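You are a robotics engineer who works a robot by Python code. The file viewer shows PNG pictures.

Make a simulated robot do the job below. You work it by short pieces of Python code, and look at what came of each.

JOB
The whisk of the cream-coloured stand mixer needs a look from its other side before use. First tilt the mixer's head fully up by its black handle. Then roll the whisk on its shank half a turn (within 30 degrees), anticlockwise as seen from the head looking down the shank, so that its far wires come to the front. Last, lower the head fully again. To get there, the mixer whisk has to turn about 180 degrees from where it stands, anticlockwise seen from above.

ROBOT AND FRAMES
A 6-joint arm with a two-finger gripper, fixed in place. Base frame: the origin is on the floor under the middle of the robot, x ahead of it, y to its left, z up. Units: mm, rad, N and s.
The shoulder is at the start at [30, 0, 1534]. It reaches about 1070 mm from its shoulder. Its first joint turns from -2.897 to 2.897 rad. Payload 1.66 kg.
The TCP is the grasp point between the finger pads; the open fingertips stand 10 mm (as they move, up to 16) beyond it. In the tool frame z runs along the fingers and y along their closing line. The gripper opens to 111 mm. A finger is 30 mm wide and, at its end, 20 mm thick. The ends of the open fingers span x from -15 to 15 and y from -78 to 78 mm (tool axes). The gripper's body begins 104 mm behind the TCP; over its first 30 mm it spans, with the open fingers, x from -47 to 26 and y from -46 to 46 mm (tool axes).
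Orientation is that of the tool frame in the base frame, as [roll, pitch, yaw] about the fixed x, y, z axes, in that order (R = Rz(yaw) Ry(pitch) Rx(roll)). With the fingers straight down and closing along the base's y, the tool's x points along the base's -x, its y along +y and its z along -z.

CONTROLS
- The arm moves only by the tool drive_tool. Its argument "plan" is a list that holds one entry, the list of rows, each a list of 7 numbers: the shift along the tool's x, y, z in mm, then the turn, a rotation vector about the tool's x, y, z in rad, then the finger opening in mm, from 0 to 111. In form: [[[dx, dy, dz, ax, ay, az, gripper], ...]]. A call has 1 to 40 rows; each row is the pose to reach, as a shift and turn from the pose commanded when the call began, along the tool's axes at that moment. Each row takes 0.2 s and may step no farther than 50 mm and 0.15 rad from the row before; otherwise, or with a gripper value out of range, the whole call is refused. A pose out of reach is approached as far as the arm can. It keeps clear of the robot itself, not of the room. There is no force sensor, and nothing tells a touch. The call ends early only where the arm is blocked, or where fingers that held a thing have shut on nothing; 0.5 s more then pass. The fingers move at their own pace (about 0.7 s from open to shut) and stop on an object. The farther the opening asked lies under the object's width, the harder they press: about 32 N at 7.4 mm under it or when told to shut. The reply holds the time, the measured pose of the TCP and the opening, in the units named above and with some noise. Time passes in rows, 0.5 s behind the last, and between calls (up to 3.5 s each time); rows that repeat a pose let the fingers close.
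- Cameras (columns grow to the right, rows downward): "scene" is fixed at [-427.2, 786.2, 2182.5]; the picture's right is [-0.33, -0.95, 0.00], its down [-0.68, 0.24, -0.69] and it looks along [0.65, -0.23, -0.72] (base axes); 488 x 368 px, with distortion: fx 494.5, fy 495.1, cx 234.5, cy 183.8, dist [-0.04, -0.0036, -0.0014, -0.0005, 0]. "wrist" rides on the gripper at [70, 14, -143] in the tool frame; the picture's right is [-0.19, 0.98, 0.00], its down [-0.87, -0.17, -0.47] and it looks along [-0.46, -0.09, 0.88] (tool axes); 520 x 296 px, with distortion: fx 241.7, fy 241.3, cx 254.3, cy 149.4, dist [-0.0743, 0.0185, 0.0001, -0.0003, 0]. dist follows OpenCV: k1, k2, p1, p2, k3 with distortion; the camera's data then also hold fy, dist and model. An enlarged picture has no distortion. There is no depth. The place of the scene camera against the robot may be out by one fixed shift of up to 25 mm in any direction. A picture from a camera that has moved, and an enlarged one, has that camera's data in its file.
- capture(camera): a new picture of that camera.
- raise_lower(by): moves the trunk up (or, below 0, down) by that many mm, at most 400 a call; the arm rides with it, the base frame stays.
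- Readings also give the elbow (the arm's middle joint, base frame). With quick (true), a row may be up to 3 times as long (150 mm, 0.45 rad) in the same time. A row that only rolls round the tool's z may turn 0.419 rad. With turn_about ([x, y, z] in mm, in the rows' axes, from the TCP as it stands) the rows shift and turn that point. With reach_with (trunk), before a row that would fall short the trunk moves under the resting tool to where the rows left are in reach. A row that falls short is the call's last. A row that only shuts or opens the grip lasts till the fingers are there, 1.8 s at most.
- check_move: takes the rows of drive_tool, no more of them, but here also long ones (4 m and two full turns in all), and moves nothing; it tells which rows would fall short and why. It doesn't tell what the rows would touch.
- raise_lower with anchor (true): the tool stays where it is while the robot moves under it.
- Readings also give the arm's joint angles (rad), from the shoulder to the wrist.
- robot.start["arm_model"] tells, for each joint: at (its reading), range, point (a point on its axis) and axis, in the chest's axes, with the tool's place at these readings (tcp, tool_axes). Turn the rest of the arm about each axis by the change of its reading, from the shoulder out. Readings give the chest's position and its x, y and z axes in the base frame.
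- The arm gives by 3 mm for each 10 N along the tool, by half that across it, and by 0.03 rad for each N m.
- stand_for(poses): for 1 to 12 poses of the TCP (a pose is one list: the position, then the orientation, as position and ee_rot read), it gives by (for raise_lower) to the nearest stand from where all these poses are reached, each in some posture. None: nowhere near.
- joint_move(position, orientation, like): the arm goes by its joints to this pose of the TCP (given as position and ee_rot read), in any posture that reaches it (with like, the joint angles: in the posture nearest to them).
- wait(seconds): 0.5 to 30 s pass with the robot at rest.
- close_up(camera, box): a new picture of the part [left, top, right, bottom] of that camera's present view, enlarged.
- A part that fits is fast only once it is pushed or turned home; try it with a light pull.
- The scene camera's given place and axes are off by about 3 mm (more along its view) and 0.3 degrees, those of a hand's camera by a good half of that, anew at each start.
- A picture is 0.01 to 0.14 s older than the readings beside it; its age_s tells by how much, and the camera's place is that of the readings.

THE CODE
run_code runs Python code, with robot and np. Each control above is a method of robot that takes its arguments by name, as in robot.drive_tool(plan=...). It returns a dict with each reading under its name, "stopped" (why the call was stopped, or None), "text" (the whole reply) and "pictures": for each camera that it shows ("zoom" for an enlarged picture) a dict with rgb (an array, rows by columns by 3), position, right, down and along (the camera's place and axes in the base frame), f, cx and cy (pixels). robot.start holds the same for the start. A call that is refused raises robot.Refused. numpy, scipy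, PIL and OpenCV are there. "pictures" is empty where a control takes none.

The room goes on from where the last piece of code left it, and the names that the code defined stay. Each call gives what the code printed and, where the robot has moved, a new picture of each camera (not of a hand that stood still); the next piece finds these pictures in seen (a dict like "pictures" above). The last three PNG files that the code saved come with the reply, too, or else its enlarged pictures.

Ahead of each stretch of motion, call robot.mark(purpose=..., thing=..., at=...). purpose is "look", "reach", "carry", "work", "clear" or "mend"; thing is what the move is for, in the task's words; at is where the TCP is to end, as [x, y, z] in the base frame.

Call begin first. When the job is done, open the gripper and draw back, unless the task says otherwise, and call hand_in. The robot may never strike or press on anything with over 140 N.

Request:
begin()

```text
The code runs in /workdir/runs/start0.
clock: 0.0
position: [204.4, 440.2, 1611.4]
ee_rot: [3.141, -0.001, 3.141]
gripper_width: 110.8
joint angles: [-1.192, 0.086, 0.0, 1.703, 0.0, 1.571, 1.194]
elbow: [41.6, 30.4, 1908.0]
trunk travel left (down, up): [-532.0, 58.0]
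chest position: [0.2, -0.3, 1533.7]
chest axes: [[1.0, -0.0004, 0.0], [0.0004, 1.0, 0.0], [0.0, 0.0, 1.0]]
at 0 s; pictures: scene, wrist
```

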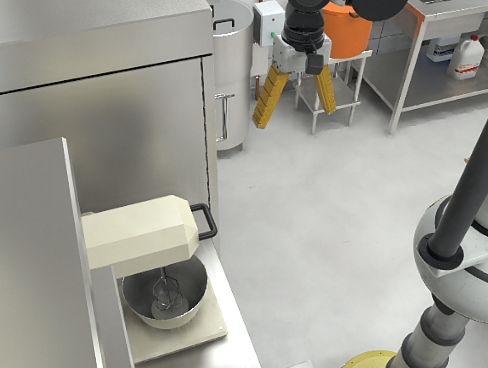

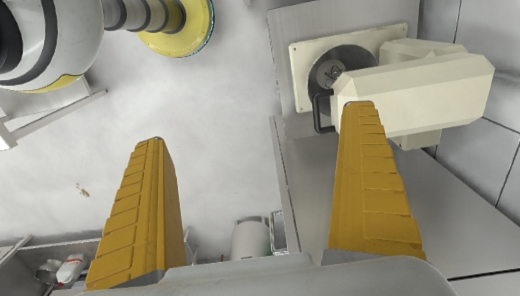

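```python
print({k:v for k,v in robot.start.items() if k not in('pictures',)})
for k,p in robot.start['pictures'].items():
    print(k,{a:b for a,b in p.items() if a!='rgb'})
z1=robot.close_up(camera='scene',box=[70,180,250,368])
z2=robot.close_up(camera='wrist',box=[270,0,510,170])
print(z1['text']);print(z2['text'])
```

```text
{'stopped': None, 'text': 'clock: 0.0\nposition: [204.4, 440.2, 1611.4]\nee_rot: [3.141, -0.001, 3.141]\ngripper_width: 110.8\njoint angles: [-1.192, 0.086, 0.0, 1.703, 0.0, 1.571, 1.194]\nelbow: [41.6, 30.4, 1908.0]\ntrunk travel left (down, up): [-532.0, 58.0]\nchest position: [0.2, -0.3, 1533.7]\nchest axes: [[1.0, -0.0004, 0.0], [0.0004, 1.0, 0.0], [0.0, 0.0, 1.0]]', 'clock': 0.0, 'position': [204.4, 440.2, 1611.4], 'ee_rot': [3.141, -0.001, 3.141], 'gripper_width': 110.8, 'joint angles': [-1.192, 0.086, 0.0, 1.703, 0.0, 1.571, 1.194], 'elbow': [41.6, 30.4, 1908.0], 'trunk travel left (down, up)': [-532.0, 58.0], 'chest position': [0.2, -0.3, 1533.7], 'chest axes': [[1.0, -0.0004, 0.0], [0.0004, 1.0, 0.0], [0.0, 0.0, 1.0]], 'arm_model': {'at': [-1.19258, 0.08535, 0.0, 1.70431, 0.0, 1.5708, 1.19293], 'range': [[-2.86234, 2.86234], [-0.90757, 1.46608], [0.0, 0.0], [0.48869, 2.9147], [-2.86234, 2.86234], [-2.00713, 2.00713], [-3.00197, 3.00197]], 'point': [[30.0, 0.0, -167.5], [30.0, 0.0, 0.0], [33.5, 8.9, 111.9], [41.8, 29.7, 373.0], [168.3, 348.0, 327.0], [205.2, 440.9, 327.0], [205.3, 440.9, 262.0]], 'axis': [[0.0, 0.0, -1.0], [0.0, 0.0, 0.0], [0.0, 0.0, 0.0], [0.0, 0.0, 0.0], [0.3693, 0.9293, 0.0], [-0.9293, 0.3693, 0.0], [0.0001, 0.0001, -1.0]], 'slides': [False, False, False, False, False, False, False], 'tcp': [205.3, 440.9, 77.2], 'tool_axes': [[-1.0, 0.0004, -0.0001], [0.0005, 1.0, 0.0001], [0.0001, 0.0001, -1.0]]}}
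scene {'position': array([-427.2,  786.2, 2182.5]), 'right': array([-0.3268, -0.9451,  0.    ]), 'down': array([-0.6838,  0.2365, -0.6902]), 'along': array([ 0.6523, -0.2256, -0.7236]), 'f': 494.5, 'cx': 234.5, 'cy': 183.8, 'fy': 495.1, 'dist': array([-0.04  , -0.0036, -0.0014, -0.0005,  0.    ]), 'model': 'radial', 'age_s': 0.111}
wrist {'position': array([ 136.4,  454.6, 1753.7]), 'right': array([ 0.1899,  0.9818, -0.0011]), 'down': array([ 0.8659, -0.167 ,  0.4715]), 'along': array([ 0.4627, -0.0905, -0.8819]), 'f': 241.7, 'cx': 254.3, 'cy': 149.4, 'fy': 241.3, 'dist': array([-0.0743,  0.0185,  0.0001, -0.0003,  0.    ]), 'model': 'radial', 'age_s': 0.05}
1.96 times; it has an f, cx and cy of its own
1.61 times; it has an f, cx and cy of its own
at 0 s; pictures: 002_zoom.png, 003_zoom.png
```

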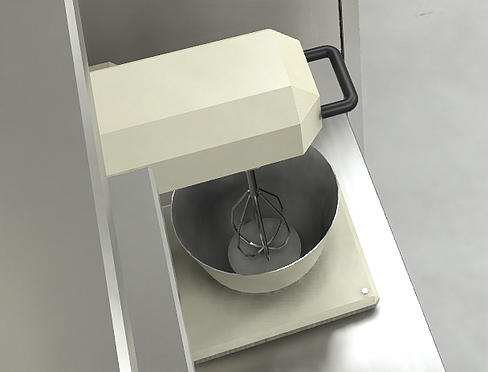

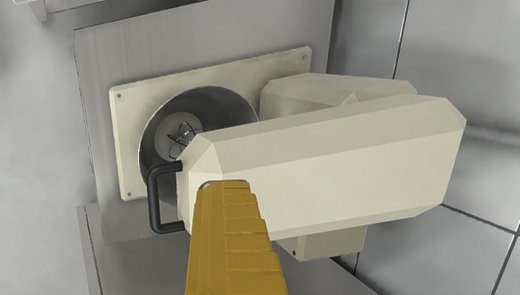

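```python
from PIL import Image
import cv2
def save(p,name,s=2):
    im=Image.fromarray(p['rgb']); im=im.resize((im.width*s,im.height*s),Image.LANCZOS); im.save(name)
def zoom(cam,box,name=None,s=2):
    p=robot.close_up(camera=cam,box=box)['pictures']['zoom']
    if name: save(p,name,s)
    return p
A=zoom('scene',[150,185,240,260],'a.png')
B=zoom('wrist',[290,55,400,145],'b.png')
C=zoom('scene',[130,255,210,325],'c.png')
for p in (A,B,C): print({a:b for a,b in p.items() if a!='rgb'},p['rgb'].shape)
Z1=z1['pictures']['zoom'];Z2=z2['pictures']['zoom']
```

```text
{'position': array([-427.2,  786.2, 2182.5]), 'right': array([-0.3268, -0.9451,  0.    ]), 'down': array([-0.6838,  0.2365, -0.6902]), 'along': array([ 0.6523, -0.2256, -0.7236]), 'f': 2452.4, 'cx': 440.1, 'cy': -6.0, 'age_s': 0.111} (372, 488, 3)
{'position': array([ 136.4,  454.6, 1753.7]), 'right': array([ 0.1899,  0.9818, -0.0011]), 'down': array([ 0.8659, -0.167 ,  0.4715]), 'along': array([ 0.4627, -0.0905, -0.8819]), 'f': 761.5, 'cx': -34.7, 'cy': 309.1, 'age_s': 0.05} (295, 520, 3)
{'position': array([-427.2,  786.2, 2182.5]), 'right': array([-0.3268, -0.9451,  0.    ]), 'down': array([-0.6838,  0.2365, -0.6902]), 'along': array([ 0.6523, -0.2256, -0.7236]), 'f': 2606.4, 'cx': 585.3, 'cy': -375.7, 'age_s': 0.111} (372, 488, 3)
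at 0 s; pictures: a.png, b.png, c.png
```

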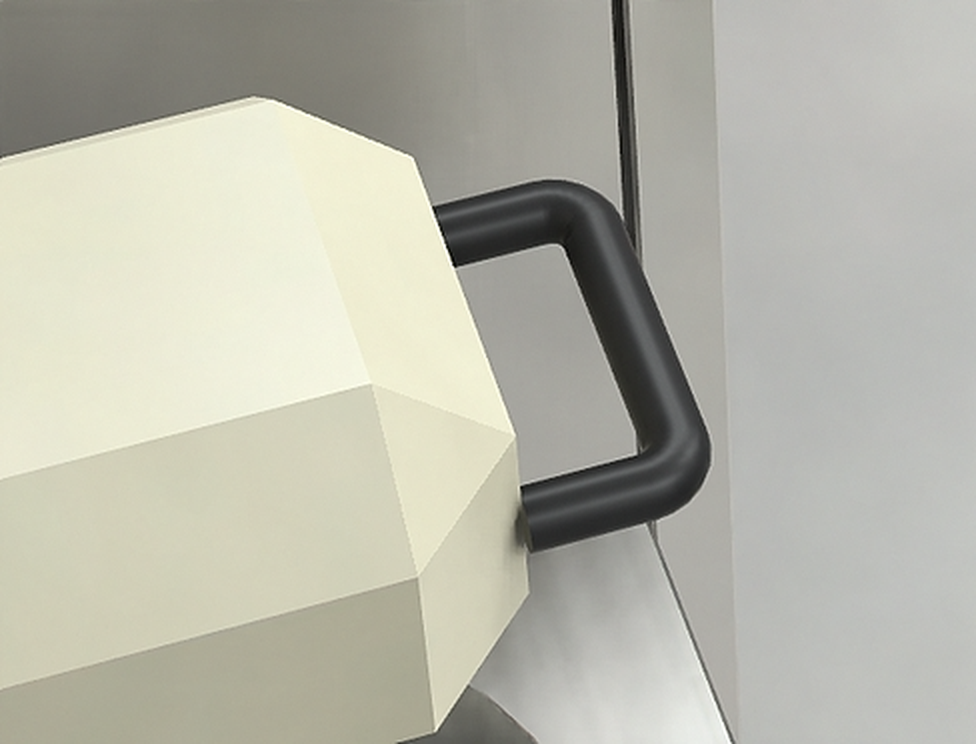

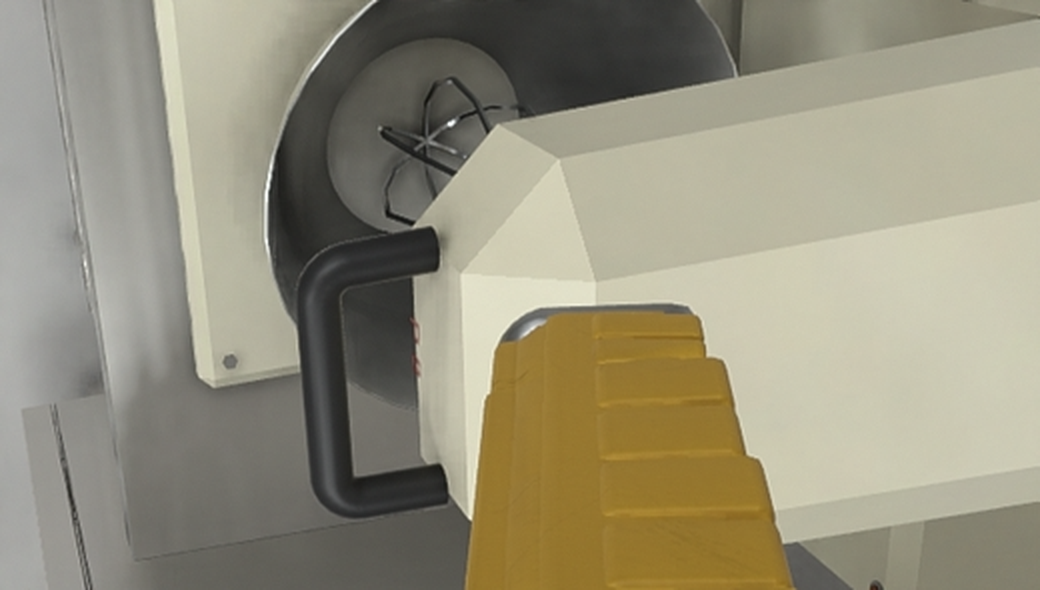

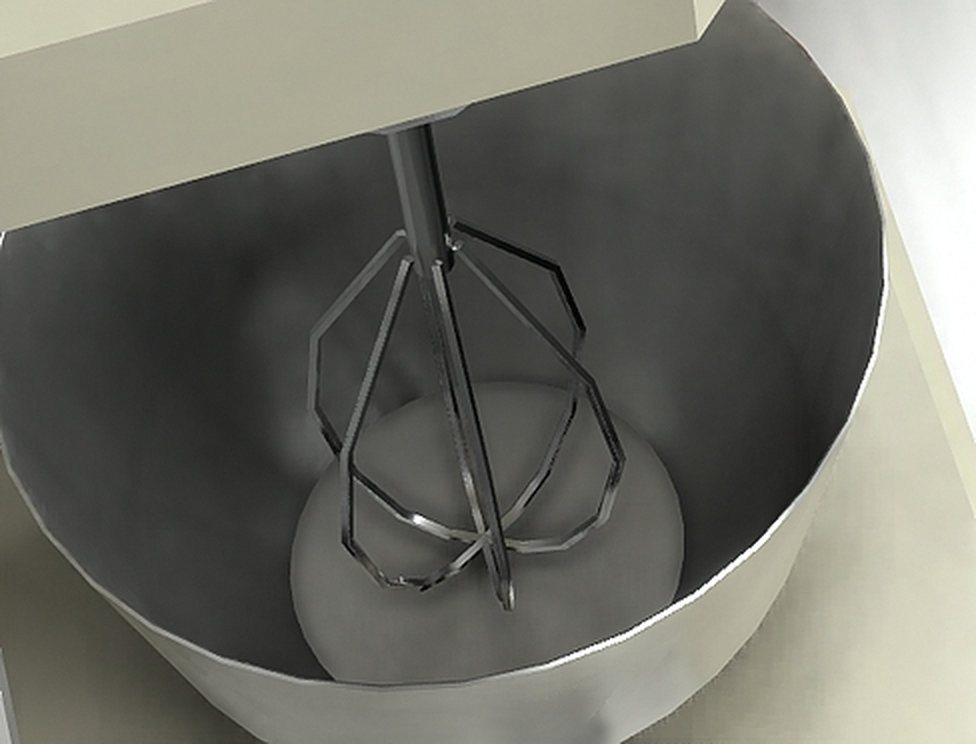

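```python
def ray(p,u,v,s=1):
    if s!=1: u=(u+0.5)/s-0.5; v=(v+0.5)/s-0.5
    if 'dist' in p:
        K=np.array([[p['f'],0,p['cx']],[0,p['fy'],p['cy']],[0,0,1]])
        x,y=cv2.undistortPoints(np.array([[[u,v]]],float),K,np.array(p['dist']))[0,0]
    else: x=(u-p['cx'])/p['f']; y=(v-p['cy'])/p['f']
    d=p['right']*x+p['down']*y+p['along']
    return np.array(p['position']),d/np.linalg.norm(d)
def tri(*rs):
    M=np.zeros((3,3));b=np.zeros(3)
    for o,d in rs:
        P=np.eye(3)-np.outer(d,d);M+=P;b+=P@o
    X=np.linalg.solve(M,b)
    return X,[np.round((np.eye(3)-np.outer(d,d))@(X-o),1) for o,d in rs]
def proj(p,X,s=1):
    d=np.array(X,float)-p['position'];x=d@p['right']/(d@p['along']);y=d@p['down']/(d@p['along'])
    if 'dist' in p:
        k1,k2,p1,p2,k3=p['dist'];r2=x*x+y*y;k=1+k1*r2+k2*r2*r2
        x,y=x*k+2*p1*x*y+p2*(r2+2*x*x),y*k+p1*(r2+2*y*y)+2*p2*x*y
    u=p['f']*x+p['cx'];v=p.get('fy',p['f'])*y+p['cy']
    return np.array([(u+.5)*s-.5,(v+.5)*s-.5])
def onz(r,z): return r[0]+r[1]*(z-r[0][2])/r[1][2]
np.set_printoptions(precision=3,suppress=True)
prs={'top':((372,384),(596,281)),'nose_top':((515,435),(461,271)),'side_up':((418,574),(559,159)),'side_lo':((435,733),(499,124)),'nose_lo':((528,594),(413,225)),'h-':((678,470),(318,280)),'h+':((585,210),(335,497)),'leg-':((527,519),(436,249))}
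for k,(a,b) in prs.items(): print(k,tri(ray(A,*a,2),ray(B,*b,2)))
print('whisk',tri(ray(C,490,537,2),ray(B,426,142,2)))
print('bolt',tri(ray(Z1,365,291),ray(Z2,118,96)))
D=zoom('wrist',[370,15,500,160],'d.png')
E=zoom('wrist',[260,0,420,120],'e.png')
F=zoom('scene',[50,130,200,300],'f.png')
```

```text
top (array([ 323.663,  652.415, 1246.666]), [array([-4.5, -3.9, -3.1]), array([4.5, 3.9, 3.1])])
nose_top (array([ 322.538,  617.639, 1214.006]), [array([-4.7, -4.5, -2.9]), array([4.7, 4.5, 2.9])])
side_up (array([ 289.043,  652.13 , 1213.851]), [array([-4.6, -4.4, -2.8]), array([4.6, 4.4, 2.8])])
side_lo (array([ 288.703,  652.546, 1148.355]), [array([-4.2, -4.3, -2.4]), array([4.2, 4.3, 2.4])])
nose_lo (array([ 321.26 ,  618.093, 1150.257]), [array([-4.5, -4.6, -2.5]), array([4.5, 4.6, 2.5])])
h- (array([ 327.689,  574.386, 1176.543]), [array([-4.4, -4.7, -2.3]), array([4.4, 4.7, 2.3])])
h+ (array([ 418.978,  573.177, 1178.993]), [array([-4. , -3.6, -2.6]), array([4. , 3.6, 2.6])])
leg- (array([ 322.197,  617.328, 1181.212]), [array([-3.9, -3.8, -2.3]), array([3.9, 3.8, 2.3])])
whisk (array([371.754, 715.255, 815.575]), [array([-4. , -4.3, -2.2]), array([4. , 4.3, 2.2])])
bolt (array([254.183, 586.955, 805.819]), [array([-4. , -5.5, -1.2]), array([4. , 5.5, 1.2])])
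at 0 s; pictures: d.png, e.png, f.png
```

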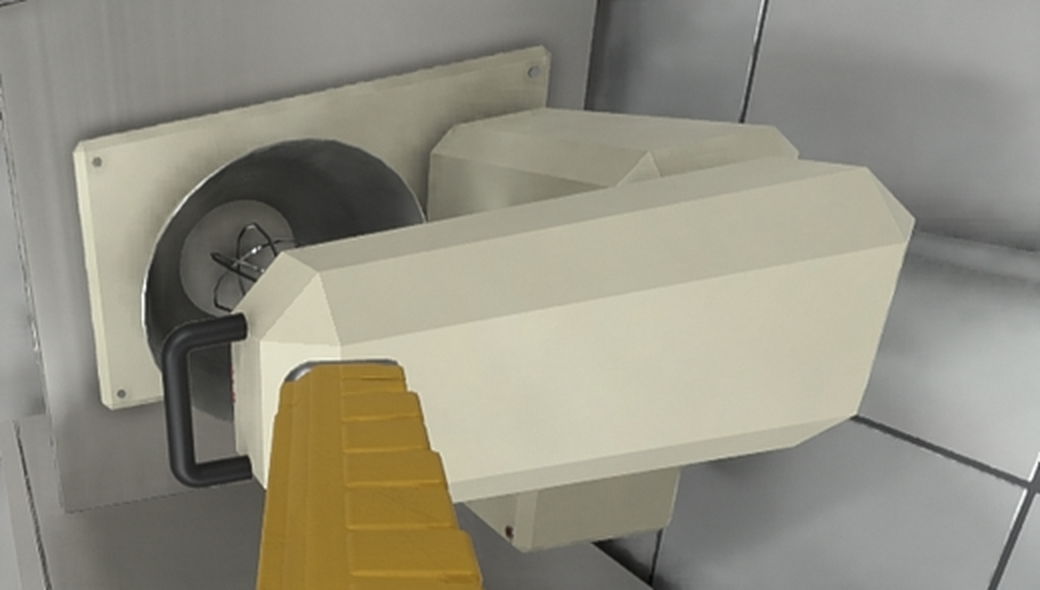

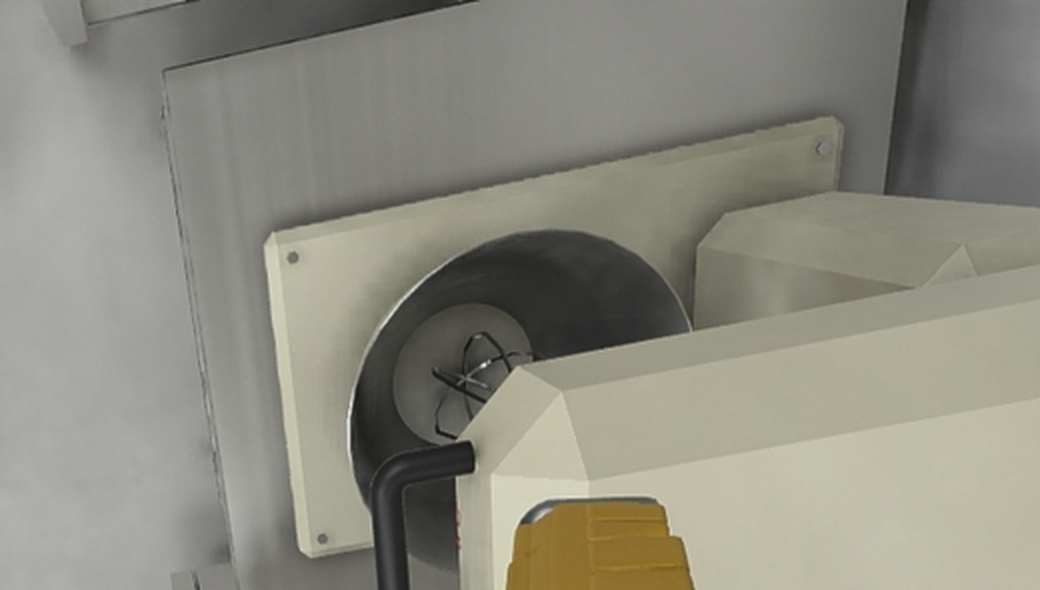

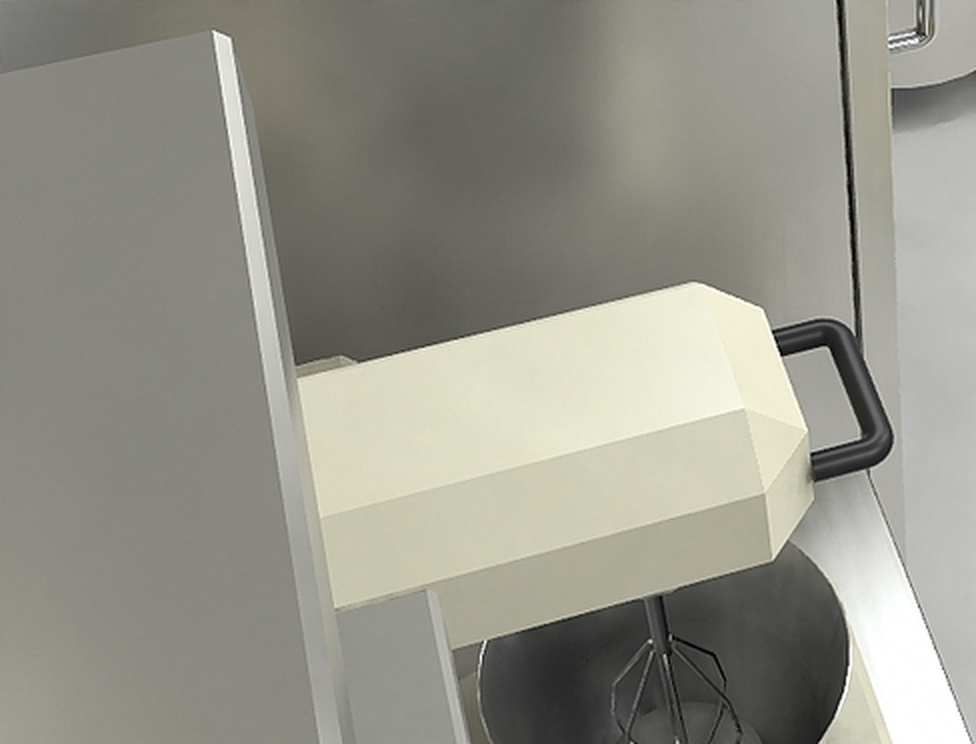

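```python
G=zoom('scene',[245,60,345,140],'g.png')
H=zoom('wrist',[370,25,480,90],'h.png')
I=zoom('wrist',[375,110,470,165],'i.png')
for sy in(-1,1):
  for sx in (-1,1):
    for yy in (55.4,78):
        print(sx,sy*yy,proj(G,[204.4+sx*15,440.2+sy*yy,1601.4],2))
```

```text
-1 -55.4 [817.995 571.265]
-1 -78 [919.718 547.79 ]
1 -55.4 [751.048 482.563]
1 -78 [851.011 460.06 ]
-1 55.4 [302.39  690.257]
-1 78 [193.638 715.355]
1 55.4 [244.714 596.547]
1 78 [137.993 620.572]
at 0 s; pictures: g.png, h.png, i.png
```

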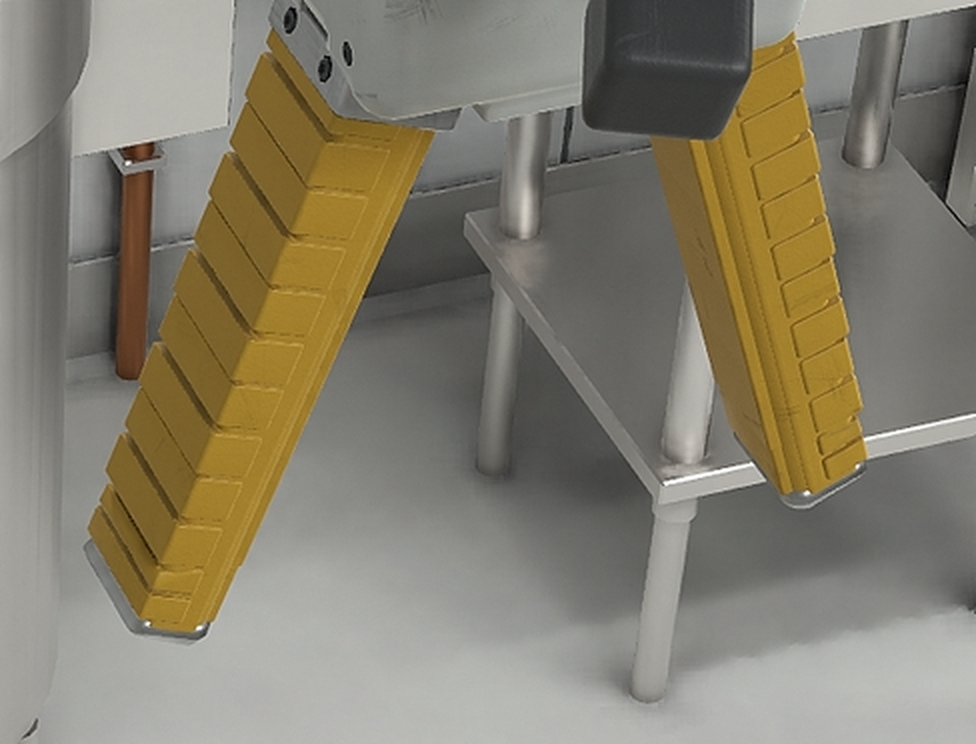

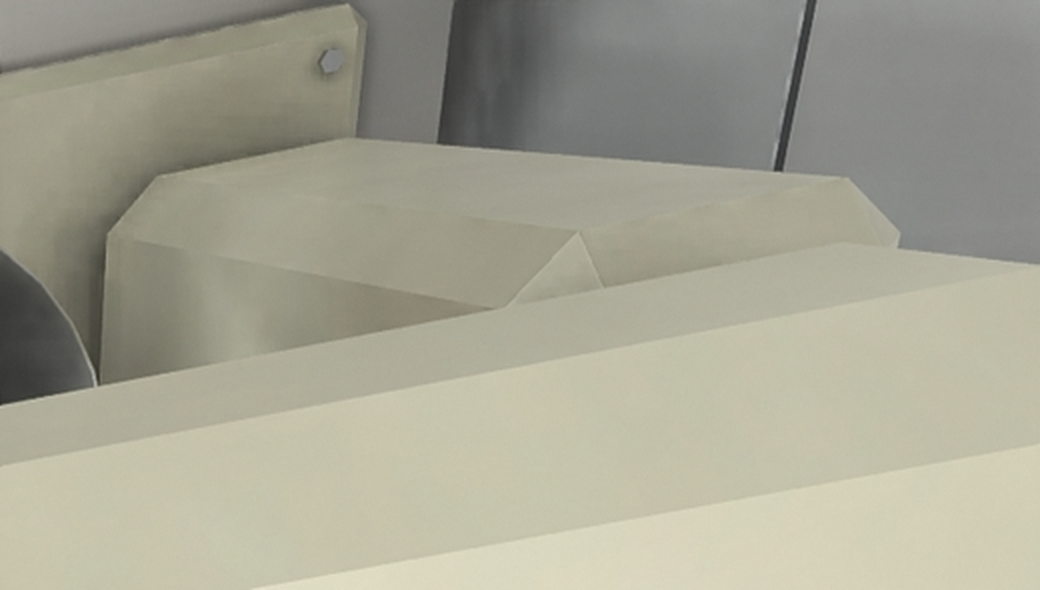

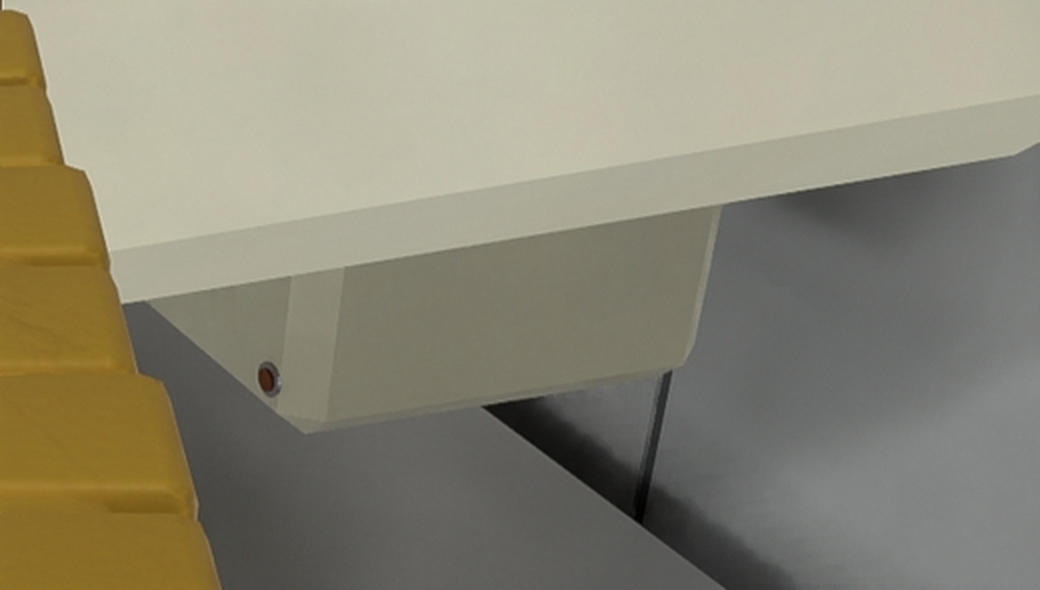

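```python
S0=robot.start['pictures']['scene'];W0=robot.start['pictures']['wrist']
sh=S0['right']*8.5+S0['down']*12.5
def fx(p): 
    q=dict(p);q['position']=np.array(p['position'])+sh;return q
for k,(a,b) in prs.items(): print(k,tri(ray(fx(A),*a,2),ray(B,*b,2)))
print('whisk',tri(ray(fx(C),490,537,2),ray(B,426,142,2)))
print('bolt',tri(ray(fx(Z1),365,291),ray(Z2,118,96)))
def onx(r,x): return r[0]+r[1]*(x-r[0][0])/r[1][0]
def ony(r,y): return r[0]+r[1]*(y-r[0][1])/r[1][1]
zt=tri(ray(fx(A),372,384,2),ray(B,596,281,2))[0][2]
print('rear top',onz(ray(D,908,242,2),zt),onz(ray(D,866,379,2),zt))
print('rear side up',onz(ray(D,866,167,2),zt-33),'rear side lo',onz(ray(H,845,243,2),zt-99))
zb=tri(ray(fx(Z1),365,291),ray(Z2,118,96))[0][2]
for uv in [(293,258),(322,539),(823,148)]: print('bolt',onz(ray(E,*uv,2),zb))
for uv in [(107,235),(158,176),(351,138)]: print('col base',onz(ray(H,*uv,2),zb-3))
xc=onz(ray(H,158,176,2),zb-3)[0]
for uv in [(580,232),(848,178)]: print('col top',onx(ray(H,*uv,2),xc))
for uv in [(164,70),(888,150)]: print('counter',onz(ray(E,*uv,2),zb-25))
print('counter',onz(ray(B,134,558,2),zb-25))
save(S0,'s.png');save(W0,'w.png')
```

```text
top (array([ 321.315,  650.856, 1236.303]), [array([0.4, 0.3, 0.3]), array([-0.4, -0.3, -0.3])])
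nose_top (array([ 321.079,  615.93 , 1201.579]), [array([-0., -0., -0.]), array([0., 0., 0.])])
side_up (array([ 286.783,  650.759, 1202.191]), [array([0.1, 0.1, 0.1]), array([-0.1, -0.1, -0.1])])
side_lo (array([ 286.715,  651.229, 1135.398]), [array([0.3, 0.3, 0.2]), array([-0.3, -0.3, -0.2])])
nose_lo (array([ 320.117,  616.418, 1136.416]), [array([0.1, 0.1, 0. ]), array([-0.1, -0.1, -0. ])])
h- (array([ 327.394,  572.203, 1161.491]), [array([0., 0., 0.]), array([-0., -0., -0.])])
h+ (array([ 418.939,  570.826, 1165.923]), [array([0.8, 0.7, 0.5]), array([-0.8, -0.7, -0.5])])
leg- (array([ 320.87 ,  615.629, 1168.146]), [array([0.7, 0.7, 0.4]), array([-0.7, -0.7, -0.4])])
whisk (array([370.79 , 714.379, 799.198]), [array([0.4, 0.4, 0.2]), array([-0.4, -0.4, -0.2])])
bolt (array([253.08 , 584.802, 784.765]), [array([-0.5, -0.7, -0.2]), array([0.5, 0.7, 0.2])])
rear top [ 321.792  953.386 1236.303] [ 399.919  952.337 1236.303]
rear side up [ 285.856  950.173 1203.303] rear side lo [ 286.569  951.405 1137.303]
bolt [252.039 585.873 784.765]
bolt [492.565 585.411 784.765]
bolt [251.372 997.641 784.765]
col base [305.905 907.632 781.765]
col base [285.115 928.722 781.765]
col base [ 285.549 1012.052  781.765]
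col top [ 285.115  927.067 1062.192]
col top [ 285.115 1010.133 1060.098]
counter [102.228 506.436 759.765]
counter [ 265.612 1062.515  759.765]
counter [636.754 506.408 759.765]
at 0 s; pictures: s.png, w.png
```

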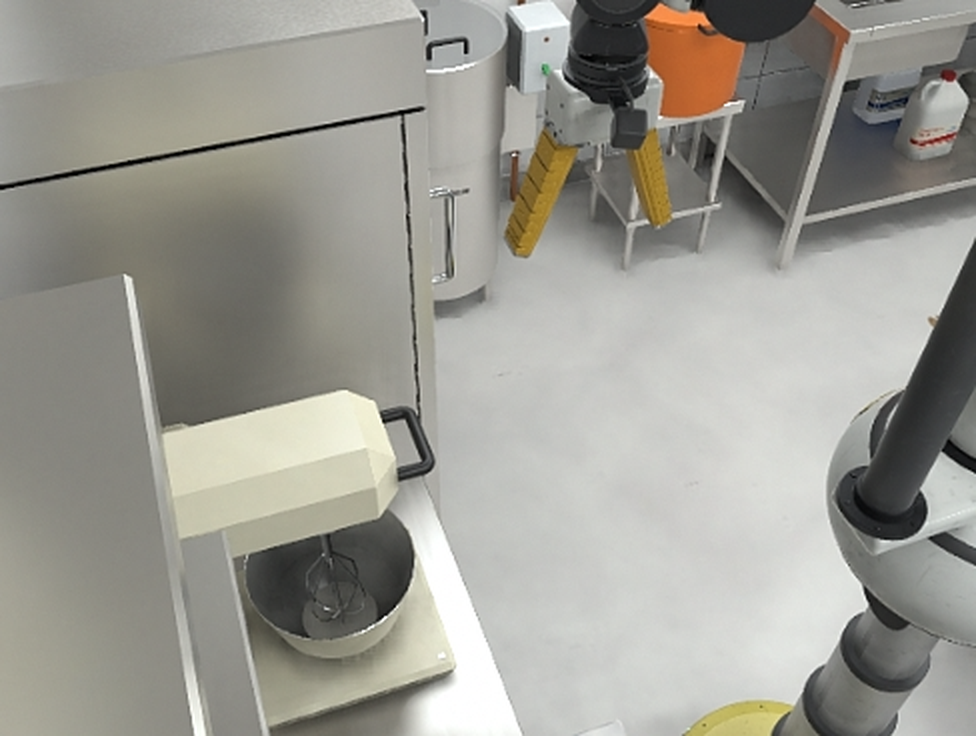

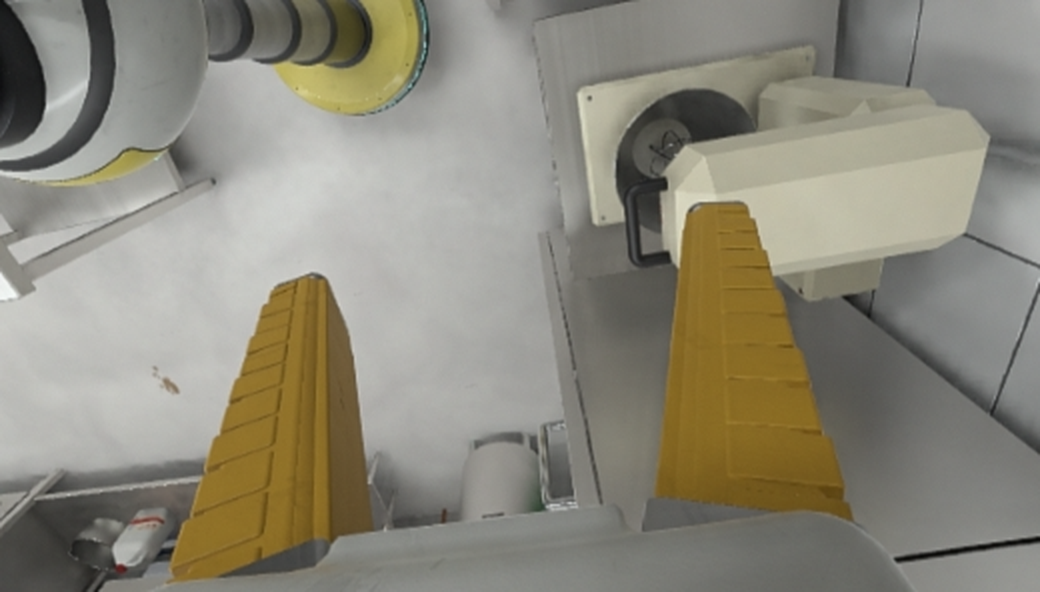

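```python
from scipy.spatial.transform import Rotation as Rot, Slerp
from scipy.optimize import least_squares
am=robot.start['arm_model']
ax=np.array(am['axis'],float);ax[1]=ax[3]=ax[5];pt=np.array(am['point']);q0=np.array(am['at']);rg=np.array(am['range'])
TA=np.array(am['tool_axes']).T
def fk(q,h,all=False):
    R=np.eye(3);t=np.zeros(3);P=[]
    for i in range(7):
        P.append(R@pt[i]+t+[0,0,h])
        if i==2: continue
        Ri=Rot.from_rotvec(ax[i]/np.linalg.norm(ax[i])*(q[i]-q0[i])).as_matrix()
        t=t+R@(pt[i]-Ri@pt[i]);R=R@Ri
    p=R@np.array(am['tcp'])+t+[0,0,h]
    return (p,R@TA,P) if all else (p,R@TA)
idx=[0,1,3,4,5,6]
def ik(p,R,h,qi):
    def f(x):
        q=np.zeros(7);q[idx]=x;pp,RR=fk(q,h)
        return np.r_[(pp-p)/300,Rot.from_matrix(RR@R.T).as_rotvec()]
    r=least_squares(f,np.array(qi)[idx],method='lm');q=np.zeros(7);q[idx]=r.x
    return q,np.linalg.norm(r.fun),min(np.min((q-rg[:,0])[idx]),np.min((rg[:,1]-q)[idx]))
Rx=lambda a:Rot.from_rotvec([a,0,0]).as_matrix()
Ry=lambda a:Rot.from_rotvec([0,a,0]).as_matrix()
Rz=lambda a:Rot.from_rotvec([0,0,a]).as_matrix()
Rd=np.diag([-1.,1,-1]);rad=np.radians
hinge=np.array([372,970,1120.]);hb=np.array([372,575,1166.])
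def tilt(p,th,hg=None):
    hg=hinge if hg is None else hg
    return hg+Rx(-th)@(np.array(p,float)-hg)
for h in (1400,1300,1200):
  for up in (0,15):
    print('h',h,'up',up)
    q=q0.copy();p0=fk(q,h)[0]
    for s in np.linspace(0,1,11):
        q,e,m=ik(p0+(hb-p0)*s,Rx(s*rad(90+up))@Rd,h,q)
    for th in range(0,71,10):
        q,e,m=ik(tilt(hb,rad(th)),Rx(rad(90+up-th))@Rd,h,q)
        if th in(0,30,50,60,70):print('  ',th,q,round(e,3),round(m,2))
  for th in (35,45,55,65):
    q,e,m=ik(tilt([372,715,850],rad(th)),Rx(rad(180-th))@Rd,h,[-.8,.5,0,2,-1,-1,1]);print('  whisk',th,q,round(e,3),round(m,2))
```

```text
h 1400 up 0
   0 [-0.76   1.051  0.     1.869  2.281  1.273 -1.242] 0.0 0.42
   30 [-0.904  0.507  0.     1.763  1.334  0.584 -0.093] 0.0 0.96
   50 [-1.046  0.696  0.     1.089  0.397  0.985  0.926] 0.0 0.6
   60 [-1.109  1.197  0.     0.115  0.224  1.562  1.164] 0.014 -0.37
   70 [-1.164  1.196  0.     0.115  0.135  1.547  1.207] 0.28 -0.37
h 1400 up 15
   0 [-0.773  1.222  0.     1.748  2.378  1.553 -1.295] 0.0 0.24
   30 [-0.875  0.564  0.     1.845  1.912  0.717 -0.653] 0.0 0.9
   50 [-1.012  0.609  0.     1.33   0.753  0.688  0.6  ] 0.0 0.84
   60 [-1.077  0.833  0.     0.83   0.406  1.014  0.984] 0.0 0.34
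   70 [-1.137  1.209  0.     0.115  0.243  1.394  1.184] 0.127 -0.37
  whisk 35 [-0.935  2.123  0.     0.519 -0.367 -1.888  1.995] 0.0 -0.66
  whisk 45 [-0.89   1.725  0.     1.131 -0.496 -1.932  1.902] 0.0 -0.26
  whisk 55 [-0.861  1.441  0.     1.463 -0.583 -1.815  1.871] 0.0 0.02
  whisk 65 [-0.852  1.184  0.     1.674 -0.64  -1.612  1.894] 0.0 0.28
h 1300 up 0
   0 [-0.76   0.798  0.     1.983  2.243  1.184 -1.128] 0.0 0.62
   30 [-0.904  0.383  0.     1.683  1.067  0.658  0.234] 0.0 1.08
   50 [-1.046  0.701  0.     0.856  0.353  1.198  1.02 ] 0.0 0.37
   60 [-1.109  1.09   0.     0.115  0.224  1.598  1.188] 0.121 -0.37
   70 [-1.163  1.096  0.     0.115  0.137  1.578  1.22 ] 0.386 -0.37
h 1300 up 15
   0 [-0.773  0.967  0.     1.899  2.374  1.478 -1.222] 0.0 0.49
   30 [-0.875  0.406  0.     1.802  1.675  0.672 -0.346] 0.0 1.06
   50 [-1.012  0.565  0.     1.168  0.617  0.849  0.788] 0.0 0.68
   60 [-1.077  0.921  0.     0.457  0.357  1.28   1.1  ] 0.0 -0.03
   70 [-1.137  1.108  0.     0.115  0.24   1.426  1.209] 0.231 -0.37
  whisk 35 [-0.935  1.747  0.     1.025 -0.386 -2.011  1.943] 0.0 -0.28
  whisk 45 [-0.89   1.455  0.     1.406 -0.497 -1.937  1.899] 0.0 0.01
  whisk 55 [-0.861  1.191  0.     1.657 -0.576 -1.767  1.903] 0.0 0.24
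  whisk 65 [-0.852  0.943  0.     1.806 -0.64  -1.524  1.959] 0.0 0.48
h 1200 up 0
   0 [-0.76   0.56   0.     2.036  2.172  1.074 -0.963] 0.0 0.69
   30 [-0.904  0.31   0.     1.543  0.866  0.78   0.5  ] 0.0 1.05
   50 [-1.046  0.872  0.     0.341  0.328  1.522  1.137] 0.0 -0.15
   60 [-1.109  0.991  0.     0.115  0.226  1.611  1.21 ] 0.251 -0.37
   70 [-1.163  1.004  0.     0.115  0.14   1.587  1.233] 0.514 -0.37
h 1200 up 15
   0 [-0.773  0.72   0.     1.991  2.358  1.367 -1.113] 0.0 0.5
   30 [-0.875  0.298  0.     1.698  1.409  0.678 -0.006] 0.0 1.17
   50 [-1.012  0.589  0.     0.906  0.525  1.049  0.945] 0.0 0.42
   60 [-1.079  1.005  0.     0.115  0.339  1.46   1.191] 0.097 -0.37
   70 [-1.137  1.015  0.     0.115  0.239  1.437  1.231] 0.358 -0.37
  whisk 35 [-0.935  1.474  0.     1.309 -0.388 -2.02   1.939] 0.0 -0.01
  whisk 45 [-0.89   1.207  0.     1.6   -0.488 -1.889  1.927] 0.0 0.12
  whisk 55 [-0.861  0.951  0.     1.789 -0.567 -1.676  1.962] 0.0 0.33
  whisk 65 [-0.852  0.717  0.     1.878 -0.65  -1.401  2.052] 0.0 0.61
at 0 s; pictures: none, as the robot has not moved
```

```python
def pose(r): return np.array(r['position'],float),Rot.from_euler('xyz',r['ee_rot']).as_matrix()
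def rows_from(cur,ps):
    p,R=cur
    return [[*map(float,R.T@(P-p)),*map(float,Rot.from_matrix(R.T@Q).as_rotvec()),float(g)] for P,Q,g in ps]
def lin(cur,P,Q,g0,g1,n,ease=True):
    p,R=cur;rv=Rot.from_matrix(R.T@Q).as_rotvec();out=[]
    for i in range(1,n+1):
        s=i/n
        if ease: s=0.5*s+0.5*(3*s*s-2*s**3)
        out.append((p+(np.array(P)-p)*s,R@Rot.from_rotvec(rv*s).as_matrix(),g0+(g1-g0)*s))
    return out
def go(ps,**k):
    global cmd,last
    r=robot.drive_tool(plan=[rows_from(cmd,ps)],**k);last=r
    cmd=(np.array(ps[-1][0],float),ps[-1][1]);m=pose(r)
    print(r['text']);print('stopped',r['stopped'],'err',m[0]-cmd[0],Rot.from_matrix(m[1]@cmd[1].T).as_rotvec())
    return r
robot.mark(purpose='reach',thing="black handle of the mixer's head",at=[372,577,1166])
r=robot.raise_lower(by=-225);print(r['text']);cmd=pose(r)
W1=robot.capture(camera='wrist')['pictures']['wrist']
J=zoom('wrist',[300,60,520,296],'j.png')
K=zoom('wrist',[280,0,520,140],'k.png')
```

```text
clock: 3.2
position: [206.2, 441.3, 1387.2]
ee_rot: [3.141, -0.001, 3.141]
gripper_width: 110.8
joint angles: [-1.192, 0.086, 0.0, 1.703, 0.0, 1.571, 1.192]
elbow: [43.2, 30.1, 1683.6]
trunk travel left (down, up): [-307.0, 283.0]
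chest position: [-0.5, -0.4, 1310.4]
chest axes: [[1.0, 0.0, 0.0], [0.0, 1.0, 0.0001], [0.0, -0.0001, 1.0]]
at 3 s; pictures: scene, wrist, j.png, k.png
```

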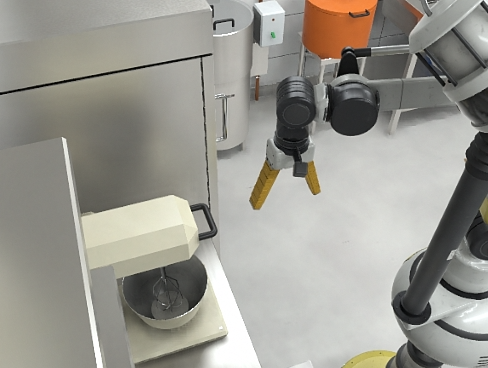

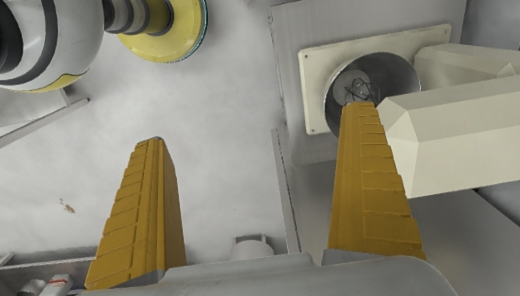

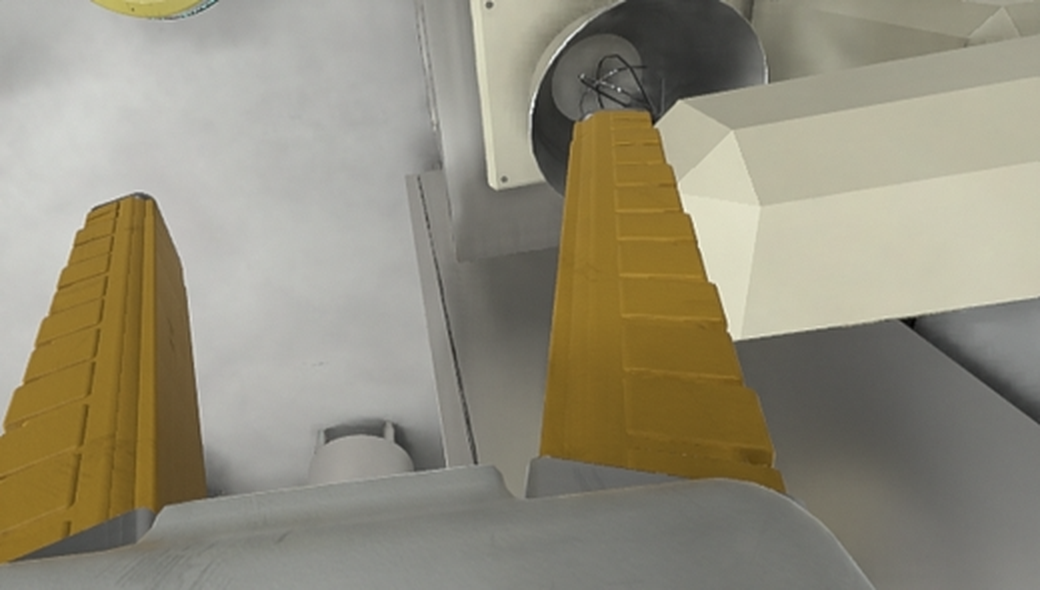

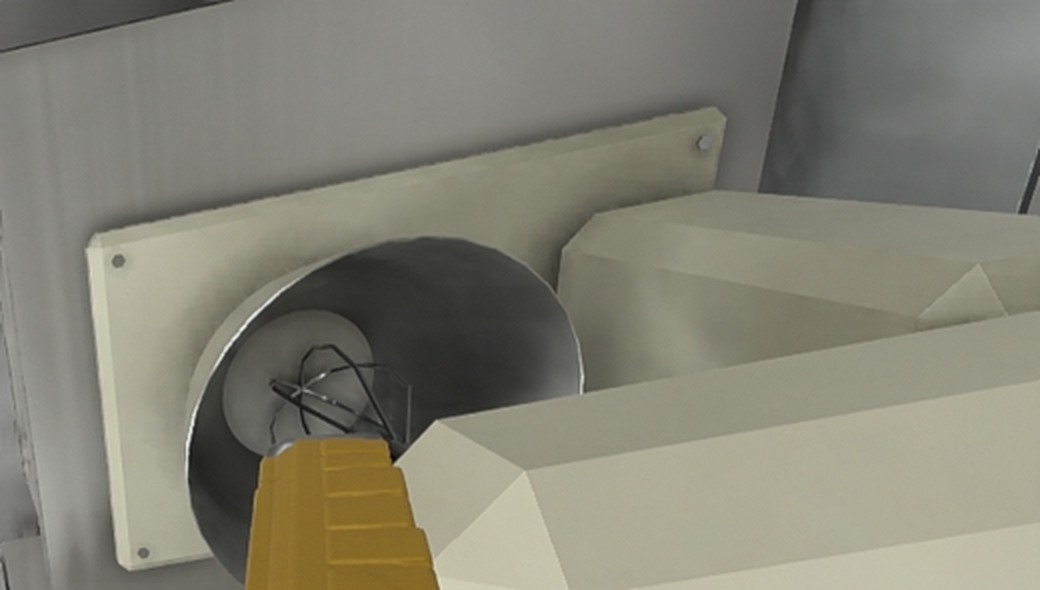

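```python
print('top',tri(ray(J,760,206,2),ray(B,596,281,2)))
print('side_up',tri(ray(K,525,471,2),ray(B,559,159,2)))
print('side_lo',tri(ray(K,438,420,2),ray(B,499,124,2)))
print('bolt',tri(ray(K,119,260,2),ray(E,293,258,2)))
print('bolt',tri(ray(K,703,143,2),ray(E,823,148,2)))
print('coltop',tri(ray(K,978,264,2),ray(H,580,232,2)))
Rh=Rx(rad(100))@Rd
pre=np.array([372,575,1167.])-Rh[:,2]*75
ps=lin(cmd,pre,Rh,111,62,16)
print(robot.check_move(plan=[rows_from(cmd,ps)])['text'])
```

```text
top (array([ 319.769,  649.087, 1241.99 ]), [array([-0.,  0.,  0.]), array([ 0., -0., -0.])])
side_up (array([ 285.196,  648.636, 1208.486]), [array([-0.,  0., -0.]), array([ 0., -0.,  0.])])
side_lo (array([ 284.427,  648.375, 1145.633]), [array([ 0.1, -0.1,  0. ]), array([-0.1,  0.1, -0. ])])
bolt (array([247.405, 581.385, 820.307]), [array([ 0.4, -0.3,  0. ]), array([-0.4,  0.3, -0. ])])
bolt (array([250.196, 988.303, 801.121]), [array([-0.8,  0.2,  0. ]), array([ 0.8, -0.2, -0. ])])
coltop (array([ 281.011,  912.891, 1082.79 ]), [array([-0.3,  0.1,  0. ]), array([ 0.3, -0.1, -0. ])])
would fall short: row 12, 13, 14, 15, 16 (row 12: joint 3 at its end (1 is at the shoulder); short by 17.0 mm and 0.105 rad; the last pose is in reach with the trunk moved by -150.0 mm; with reach_with the robot looks for a place from which the rows are in reach)
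at 3 s; pictures: scene, wrist
```

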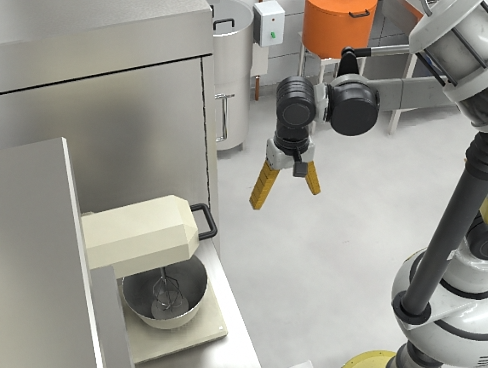

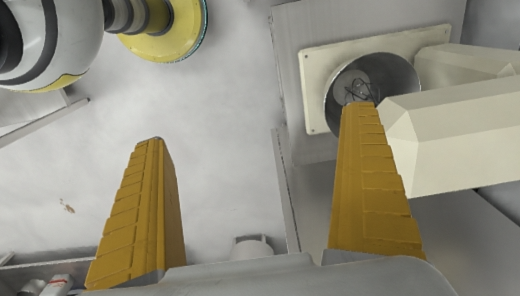

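```python
h=1310.4
def trace(ps,q,h,pr=True):
    for i,(P,Q,g) in enumerate(ps):
        q,e,m=ik(np.array(P),Q,h,q)
        if pr: print(i+1,np.round(P),q,'sum %.3f'%(q[1]+q[3]),round(e,3))
    return q
trace(ps,q0,h)
for up in (0,-10,5,10):
  for back in (60,0):
    R_=Rx(rad(90+up))@Rd
    ps=lin(cmd,np.array([372,575,1170.])-R_[:,2]*back,R_,111,62,16)
    q=trace(ps,q0,h,False)
    print(up,back,q,q[1]+q[3],robot.check_move(plan=[rows_from(cmd,ps)])['text'])
```

```text
1 [ 212.  444. 1379.] [-1.167  0.062  0.     1.75   0.027  1.489  1.166] sum 1.813 0.0
2 [ 220.  446. 1368.] [-1.136  0.033  0.     1.811  0.064  1.384  1.129] sum 1.844 0.0
3 [ 229.  450. 1355.] [-1.097  0.003  0.     1.882  0.117  1.26   1.074] sum 1.885 0.0
4 [ 240.  453. 1340.] [-1.051 -0.022  0.     1.96   0.194  1.12   0.993] sum 1.937 0.0
5 [ 251.  458. 1324.] [-0.998 -0.038  0.     2.041  0.306  0.972  0.874] sum 2.003 0.0
6 [ 264.  462. 1307.] [-0.941 -0.037  0.     2.121  0.473  0.827  0.697] sum 2.084 0.0
7 [ 276.  467. 1289.] [-0.881 -0.012  0.     2.192  0.721  0.706  0.434] sum 2.180 0.0
8 [ 289.  471. 1271.] [-0.824  0.042  0.     2.25   1.059  0.641  0.075] sum 2.292 0.0
9 [ 302.  476. 1252.] [-0.771  0.127  0.     2.287  1.428  0.66  -0.321] sum 2.414 0.0
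10 [ 315.  480. 1235.] [-0.727  0.24   0.     2.301  1.729  0.759 -0.653] sum 2.541 0.0
11 [ 327.  485. 1217.] [-0.692  0.371  0.     2.289  1.929  0.903 -0.886] sum 2.660 0.0
12 [ 338.  489. 1201.] [-0.668  0.507  0.     2.256  2.051  1.058 -1.038] sum 2.762 0.0
13 [ 349.  493. 1187.] [-0.652  0.637  0.     2.207  2.126  1.203 -1.136] sum 2.843 0.0
14 [ 358.  496. 1174.] [-0.644  0.752  0.     2.15   2.174  1.328 -1.197] sum 2.902 0.0
15 [ 366.  499. 1163.] [-0.641  0.848  0.     2.093  2.206  1.429 -1.234] sum 2.941 0.0
16 [ 372.  501. 1154.] [-0.641  0.922  0.     2.042  2.229  1.504 -1.255] sum 2.964 0.0
0 60 [-0.66   0.767  0.     2.09   2.168  1.271 -1.161] 2.8574360814928106 would fall short: row 13, 14, 15, 16 (row 13: joint 3 at its end (1 is at the shoulder); short by 6.0 mm and 0.035 rad; the last pose is in reach with the trunk moved by -100.0 mm; with reach_with the robot looks for a place from which the rows are in reach)
0 0 [-0.76   0.814  0.     1.977  2.246  1.19  -1.136] 2.7909015549155036 would fall short: row 15, 16 (row 15: joint 3 at its end (1 is at the shoulder); short by 14.0 mm and 0.07 rad; the last pose is in reach with the trunk moved by -50.0 mm; with reach_with the robot looks for a place from which the rows are in reach)
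-10 60 [-0.668  0.629  0.     2.122  2.049  1.057 -1.029] 2.7513198677575503 would fall short: row 16 (row 16: joint 3 at its end (1 is at the shoulder); short by 12.0 mm and 0.07 rad; the last pose is in reach with the trunk moved by -50.0 mm; with reach_with the robot looks for a place from which the rows are in reach)
-10 0 [-0.766  0.711  0.     2.002  2.125  0.988 -1.023] 2.7127076623238926 every row is in reach
5 60 [-0.662  0.84   0.     2.061  2.213  1.377 -1.207] 2.901721139196685 would fall short: row 13, 14, 15, 16 (row 13: joint 3 at its end (1 is at the shoulder); short by 18.0 mm and 0.105 rad; the last pose is in reach with the trunk moved by -150.0 mm; with reach_with the robot looks for a place from which the rows are in reach)
5 0 [-0.762  0.869  0.     1.955  2.293  1.291 -1.176] 2.8237036024981688 would fall short: row 14, 15, 16 (row 14: joint 3 at its end (1 is at the shoulder); short by 16.0 mm and 0.087 rad; the last pose is in reach with the trunk moved by -100.0 mm; with reach_with the robot looks for a place from which the rows are in reach)
10 60 [-0.668  0.914  0.     2.024  2.253  1.48  -1.242] 2.9387975403163065 would fall short: row 12, 13, 14, 15, 16 (row 12: joint 3 at its end (1 is at the shoulder); short by 12.0 mm and 0.07 rad; the last pose is in reach with the trunk moved by -150.0 mm; with reach_with the robot looks for a place from which the rows are in reach)
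10 0 [-0.766  0.926  0.     1.926  2.335  1.389 -1.206] 2.851436437198755 would fall short: row 13, 14, 15, 16 (row 13: joint 3 at its end (1 is at the shoulder); short by 12.0 mm and 0.07 rad; the last pose is in reach with the trunk moved by -100.0 mm; with reach_with the robot looks for a place from which the rows are in reach)
at 3 s; pictures: scene, wrist
```

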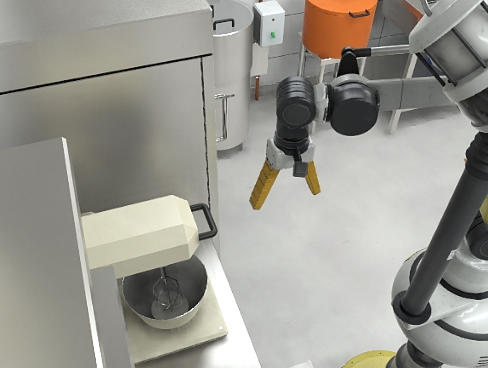

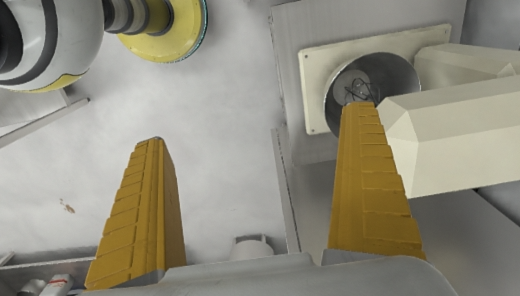

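```python
Rh=Rx(rad(75))@Rd
pre=np.array([372,575,1172.])-Rh[:,2]*65
ps=lin(cmd,pre,Rh,111,62,13)
c=robot.check_move(plan=[rows_from(cmd,ps)])['text'];print(c)
if 'every row' in c:
    robot.mark(purpose='reach',thing="black handle of the mixer's head",at=[372,577,1170])
    go(ps)
    W2=robot.capture(camera='wrist')['pictures']['wrist'];save(W2,'w.png')
    print(trace(ps,q0,h,False))
```

```text
every row is in reach
clock: 6.6
position: [372.7, 509.9, 1188.4]
ee_rot: [1.83, -0.002, -3.137]
gripper_width: 61.4
joint angles: [-0.665, 0.737, 0.0, 2.897, 1.248, 0.935, 0.197]
elbow: [228.7, 152.3, 1585.8]
joints allow a turn about the tool's z of: [2.793, -3.142]
trunk travel left (down, up): [-307.0, 283.0]
chest position: [-0.6, -0.4, 1310.4]
chest axes: [[1.0, 0.0, 0.0001], [0.0, 1.0, 0.0001], [-0.0001, -0.0001, 1.0]]
stopped None err [ 0.7   -2.315 -0.423] [0.003 0.002 0.005]
[-0.67   0.555  0.     2.135  1.958  0.957 -0.932]
at 7 s; pictures: scene, wrist, w.png
```

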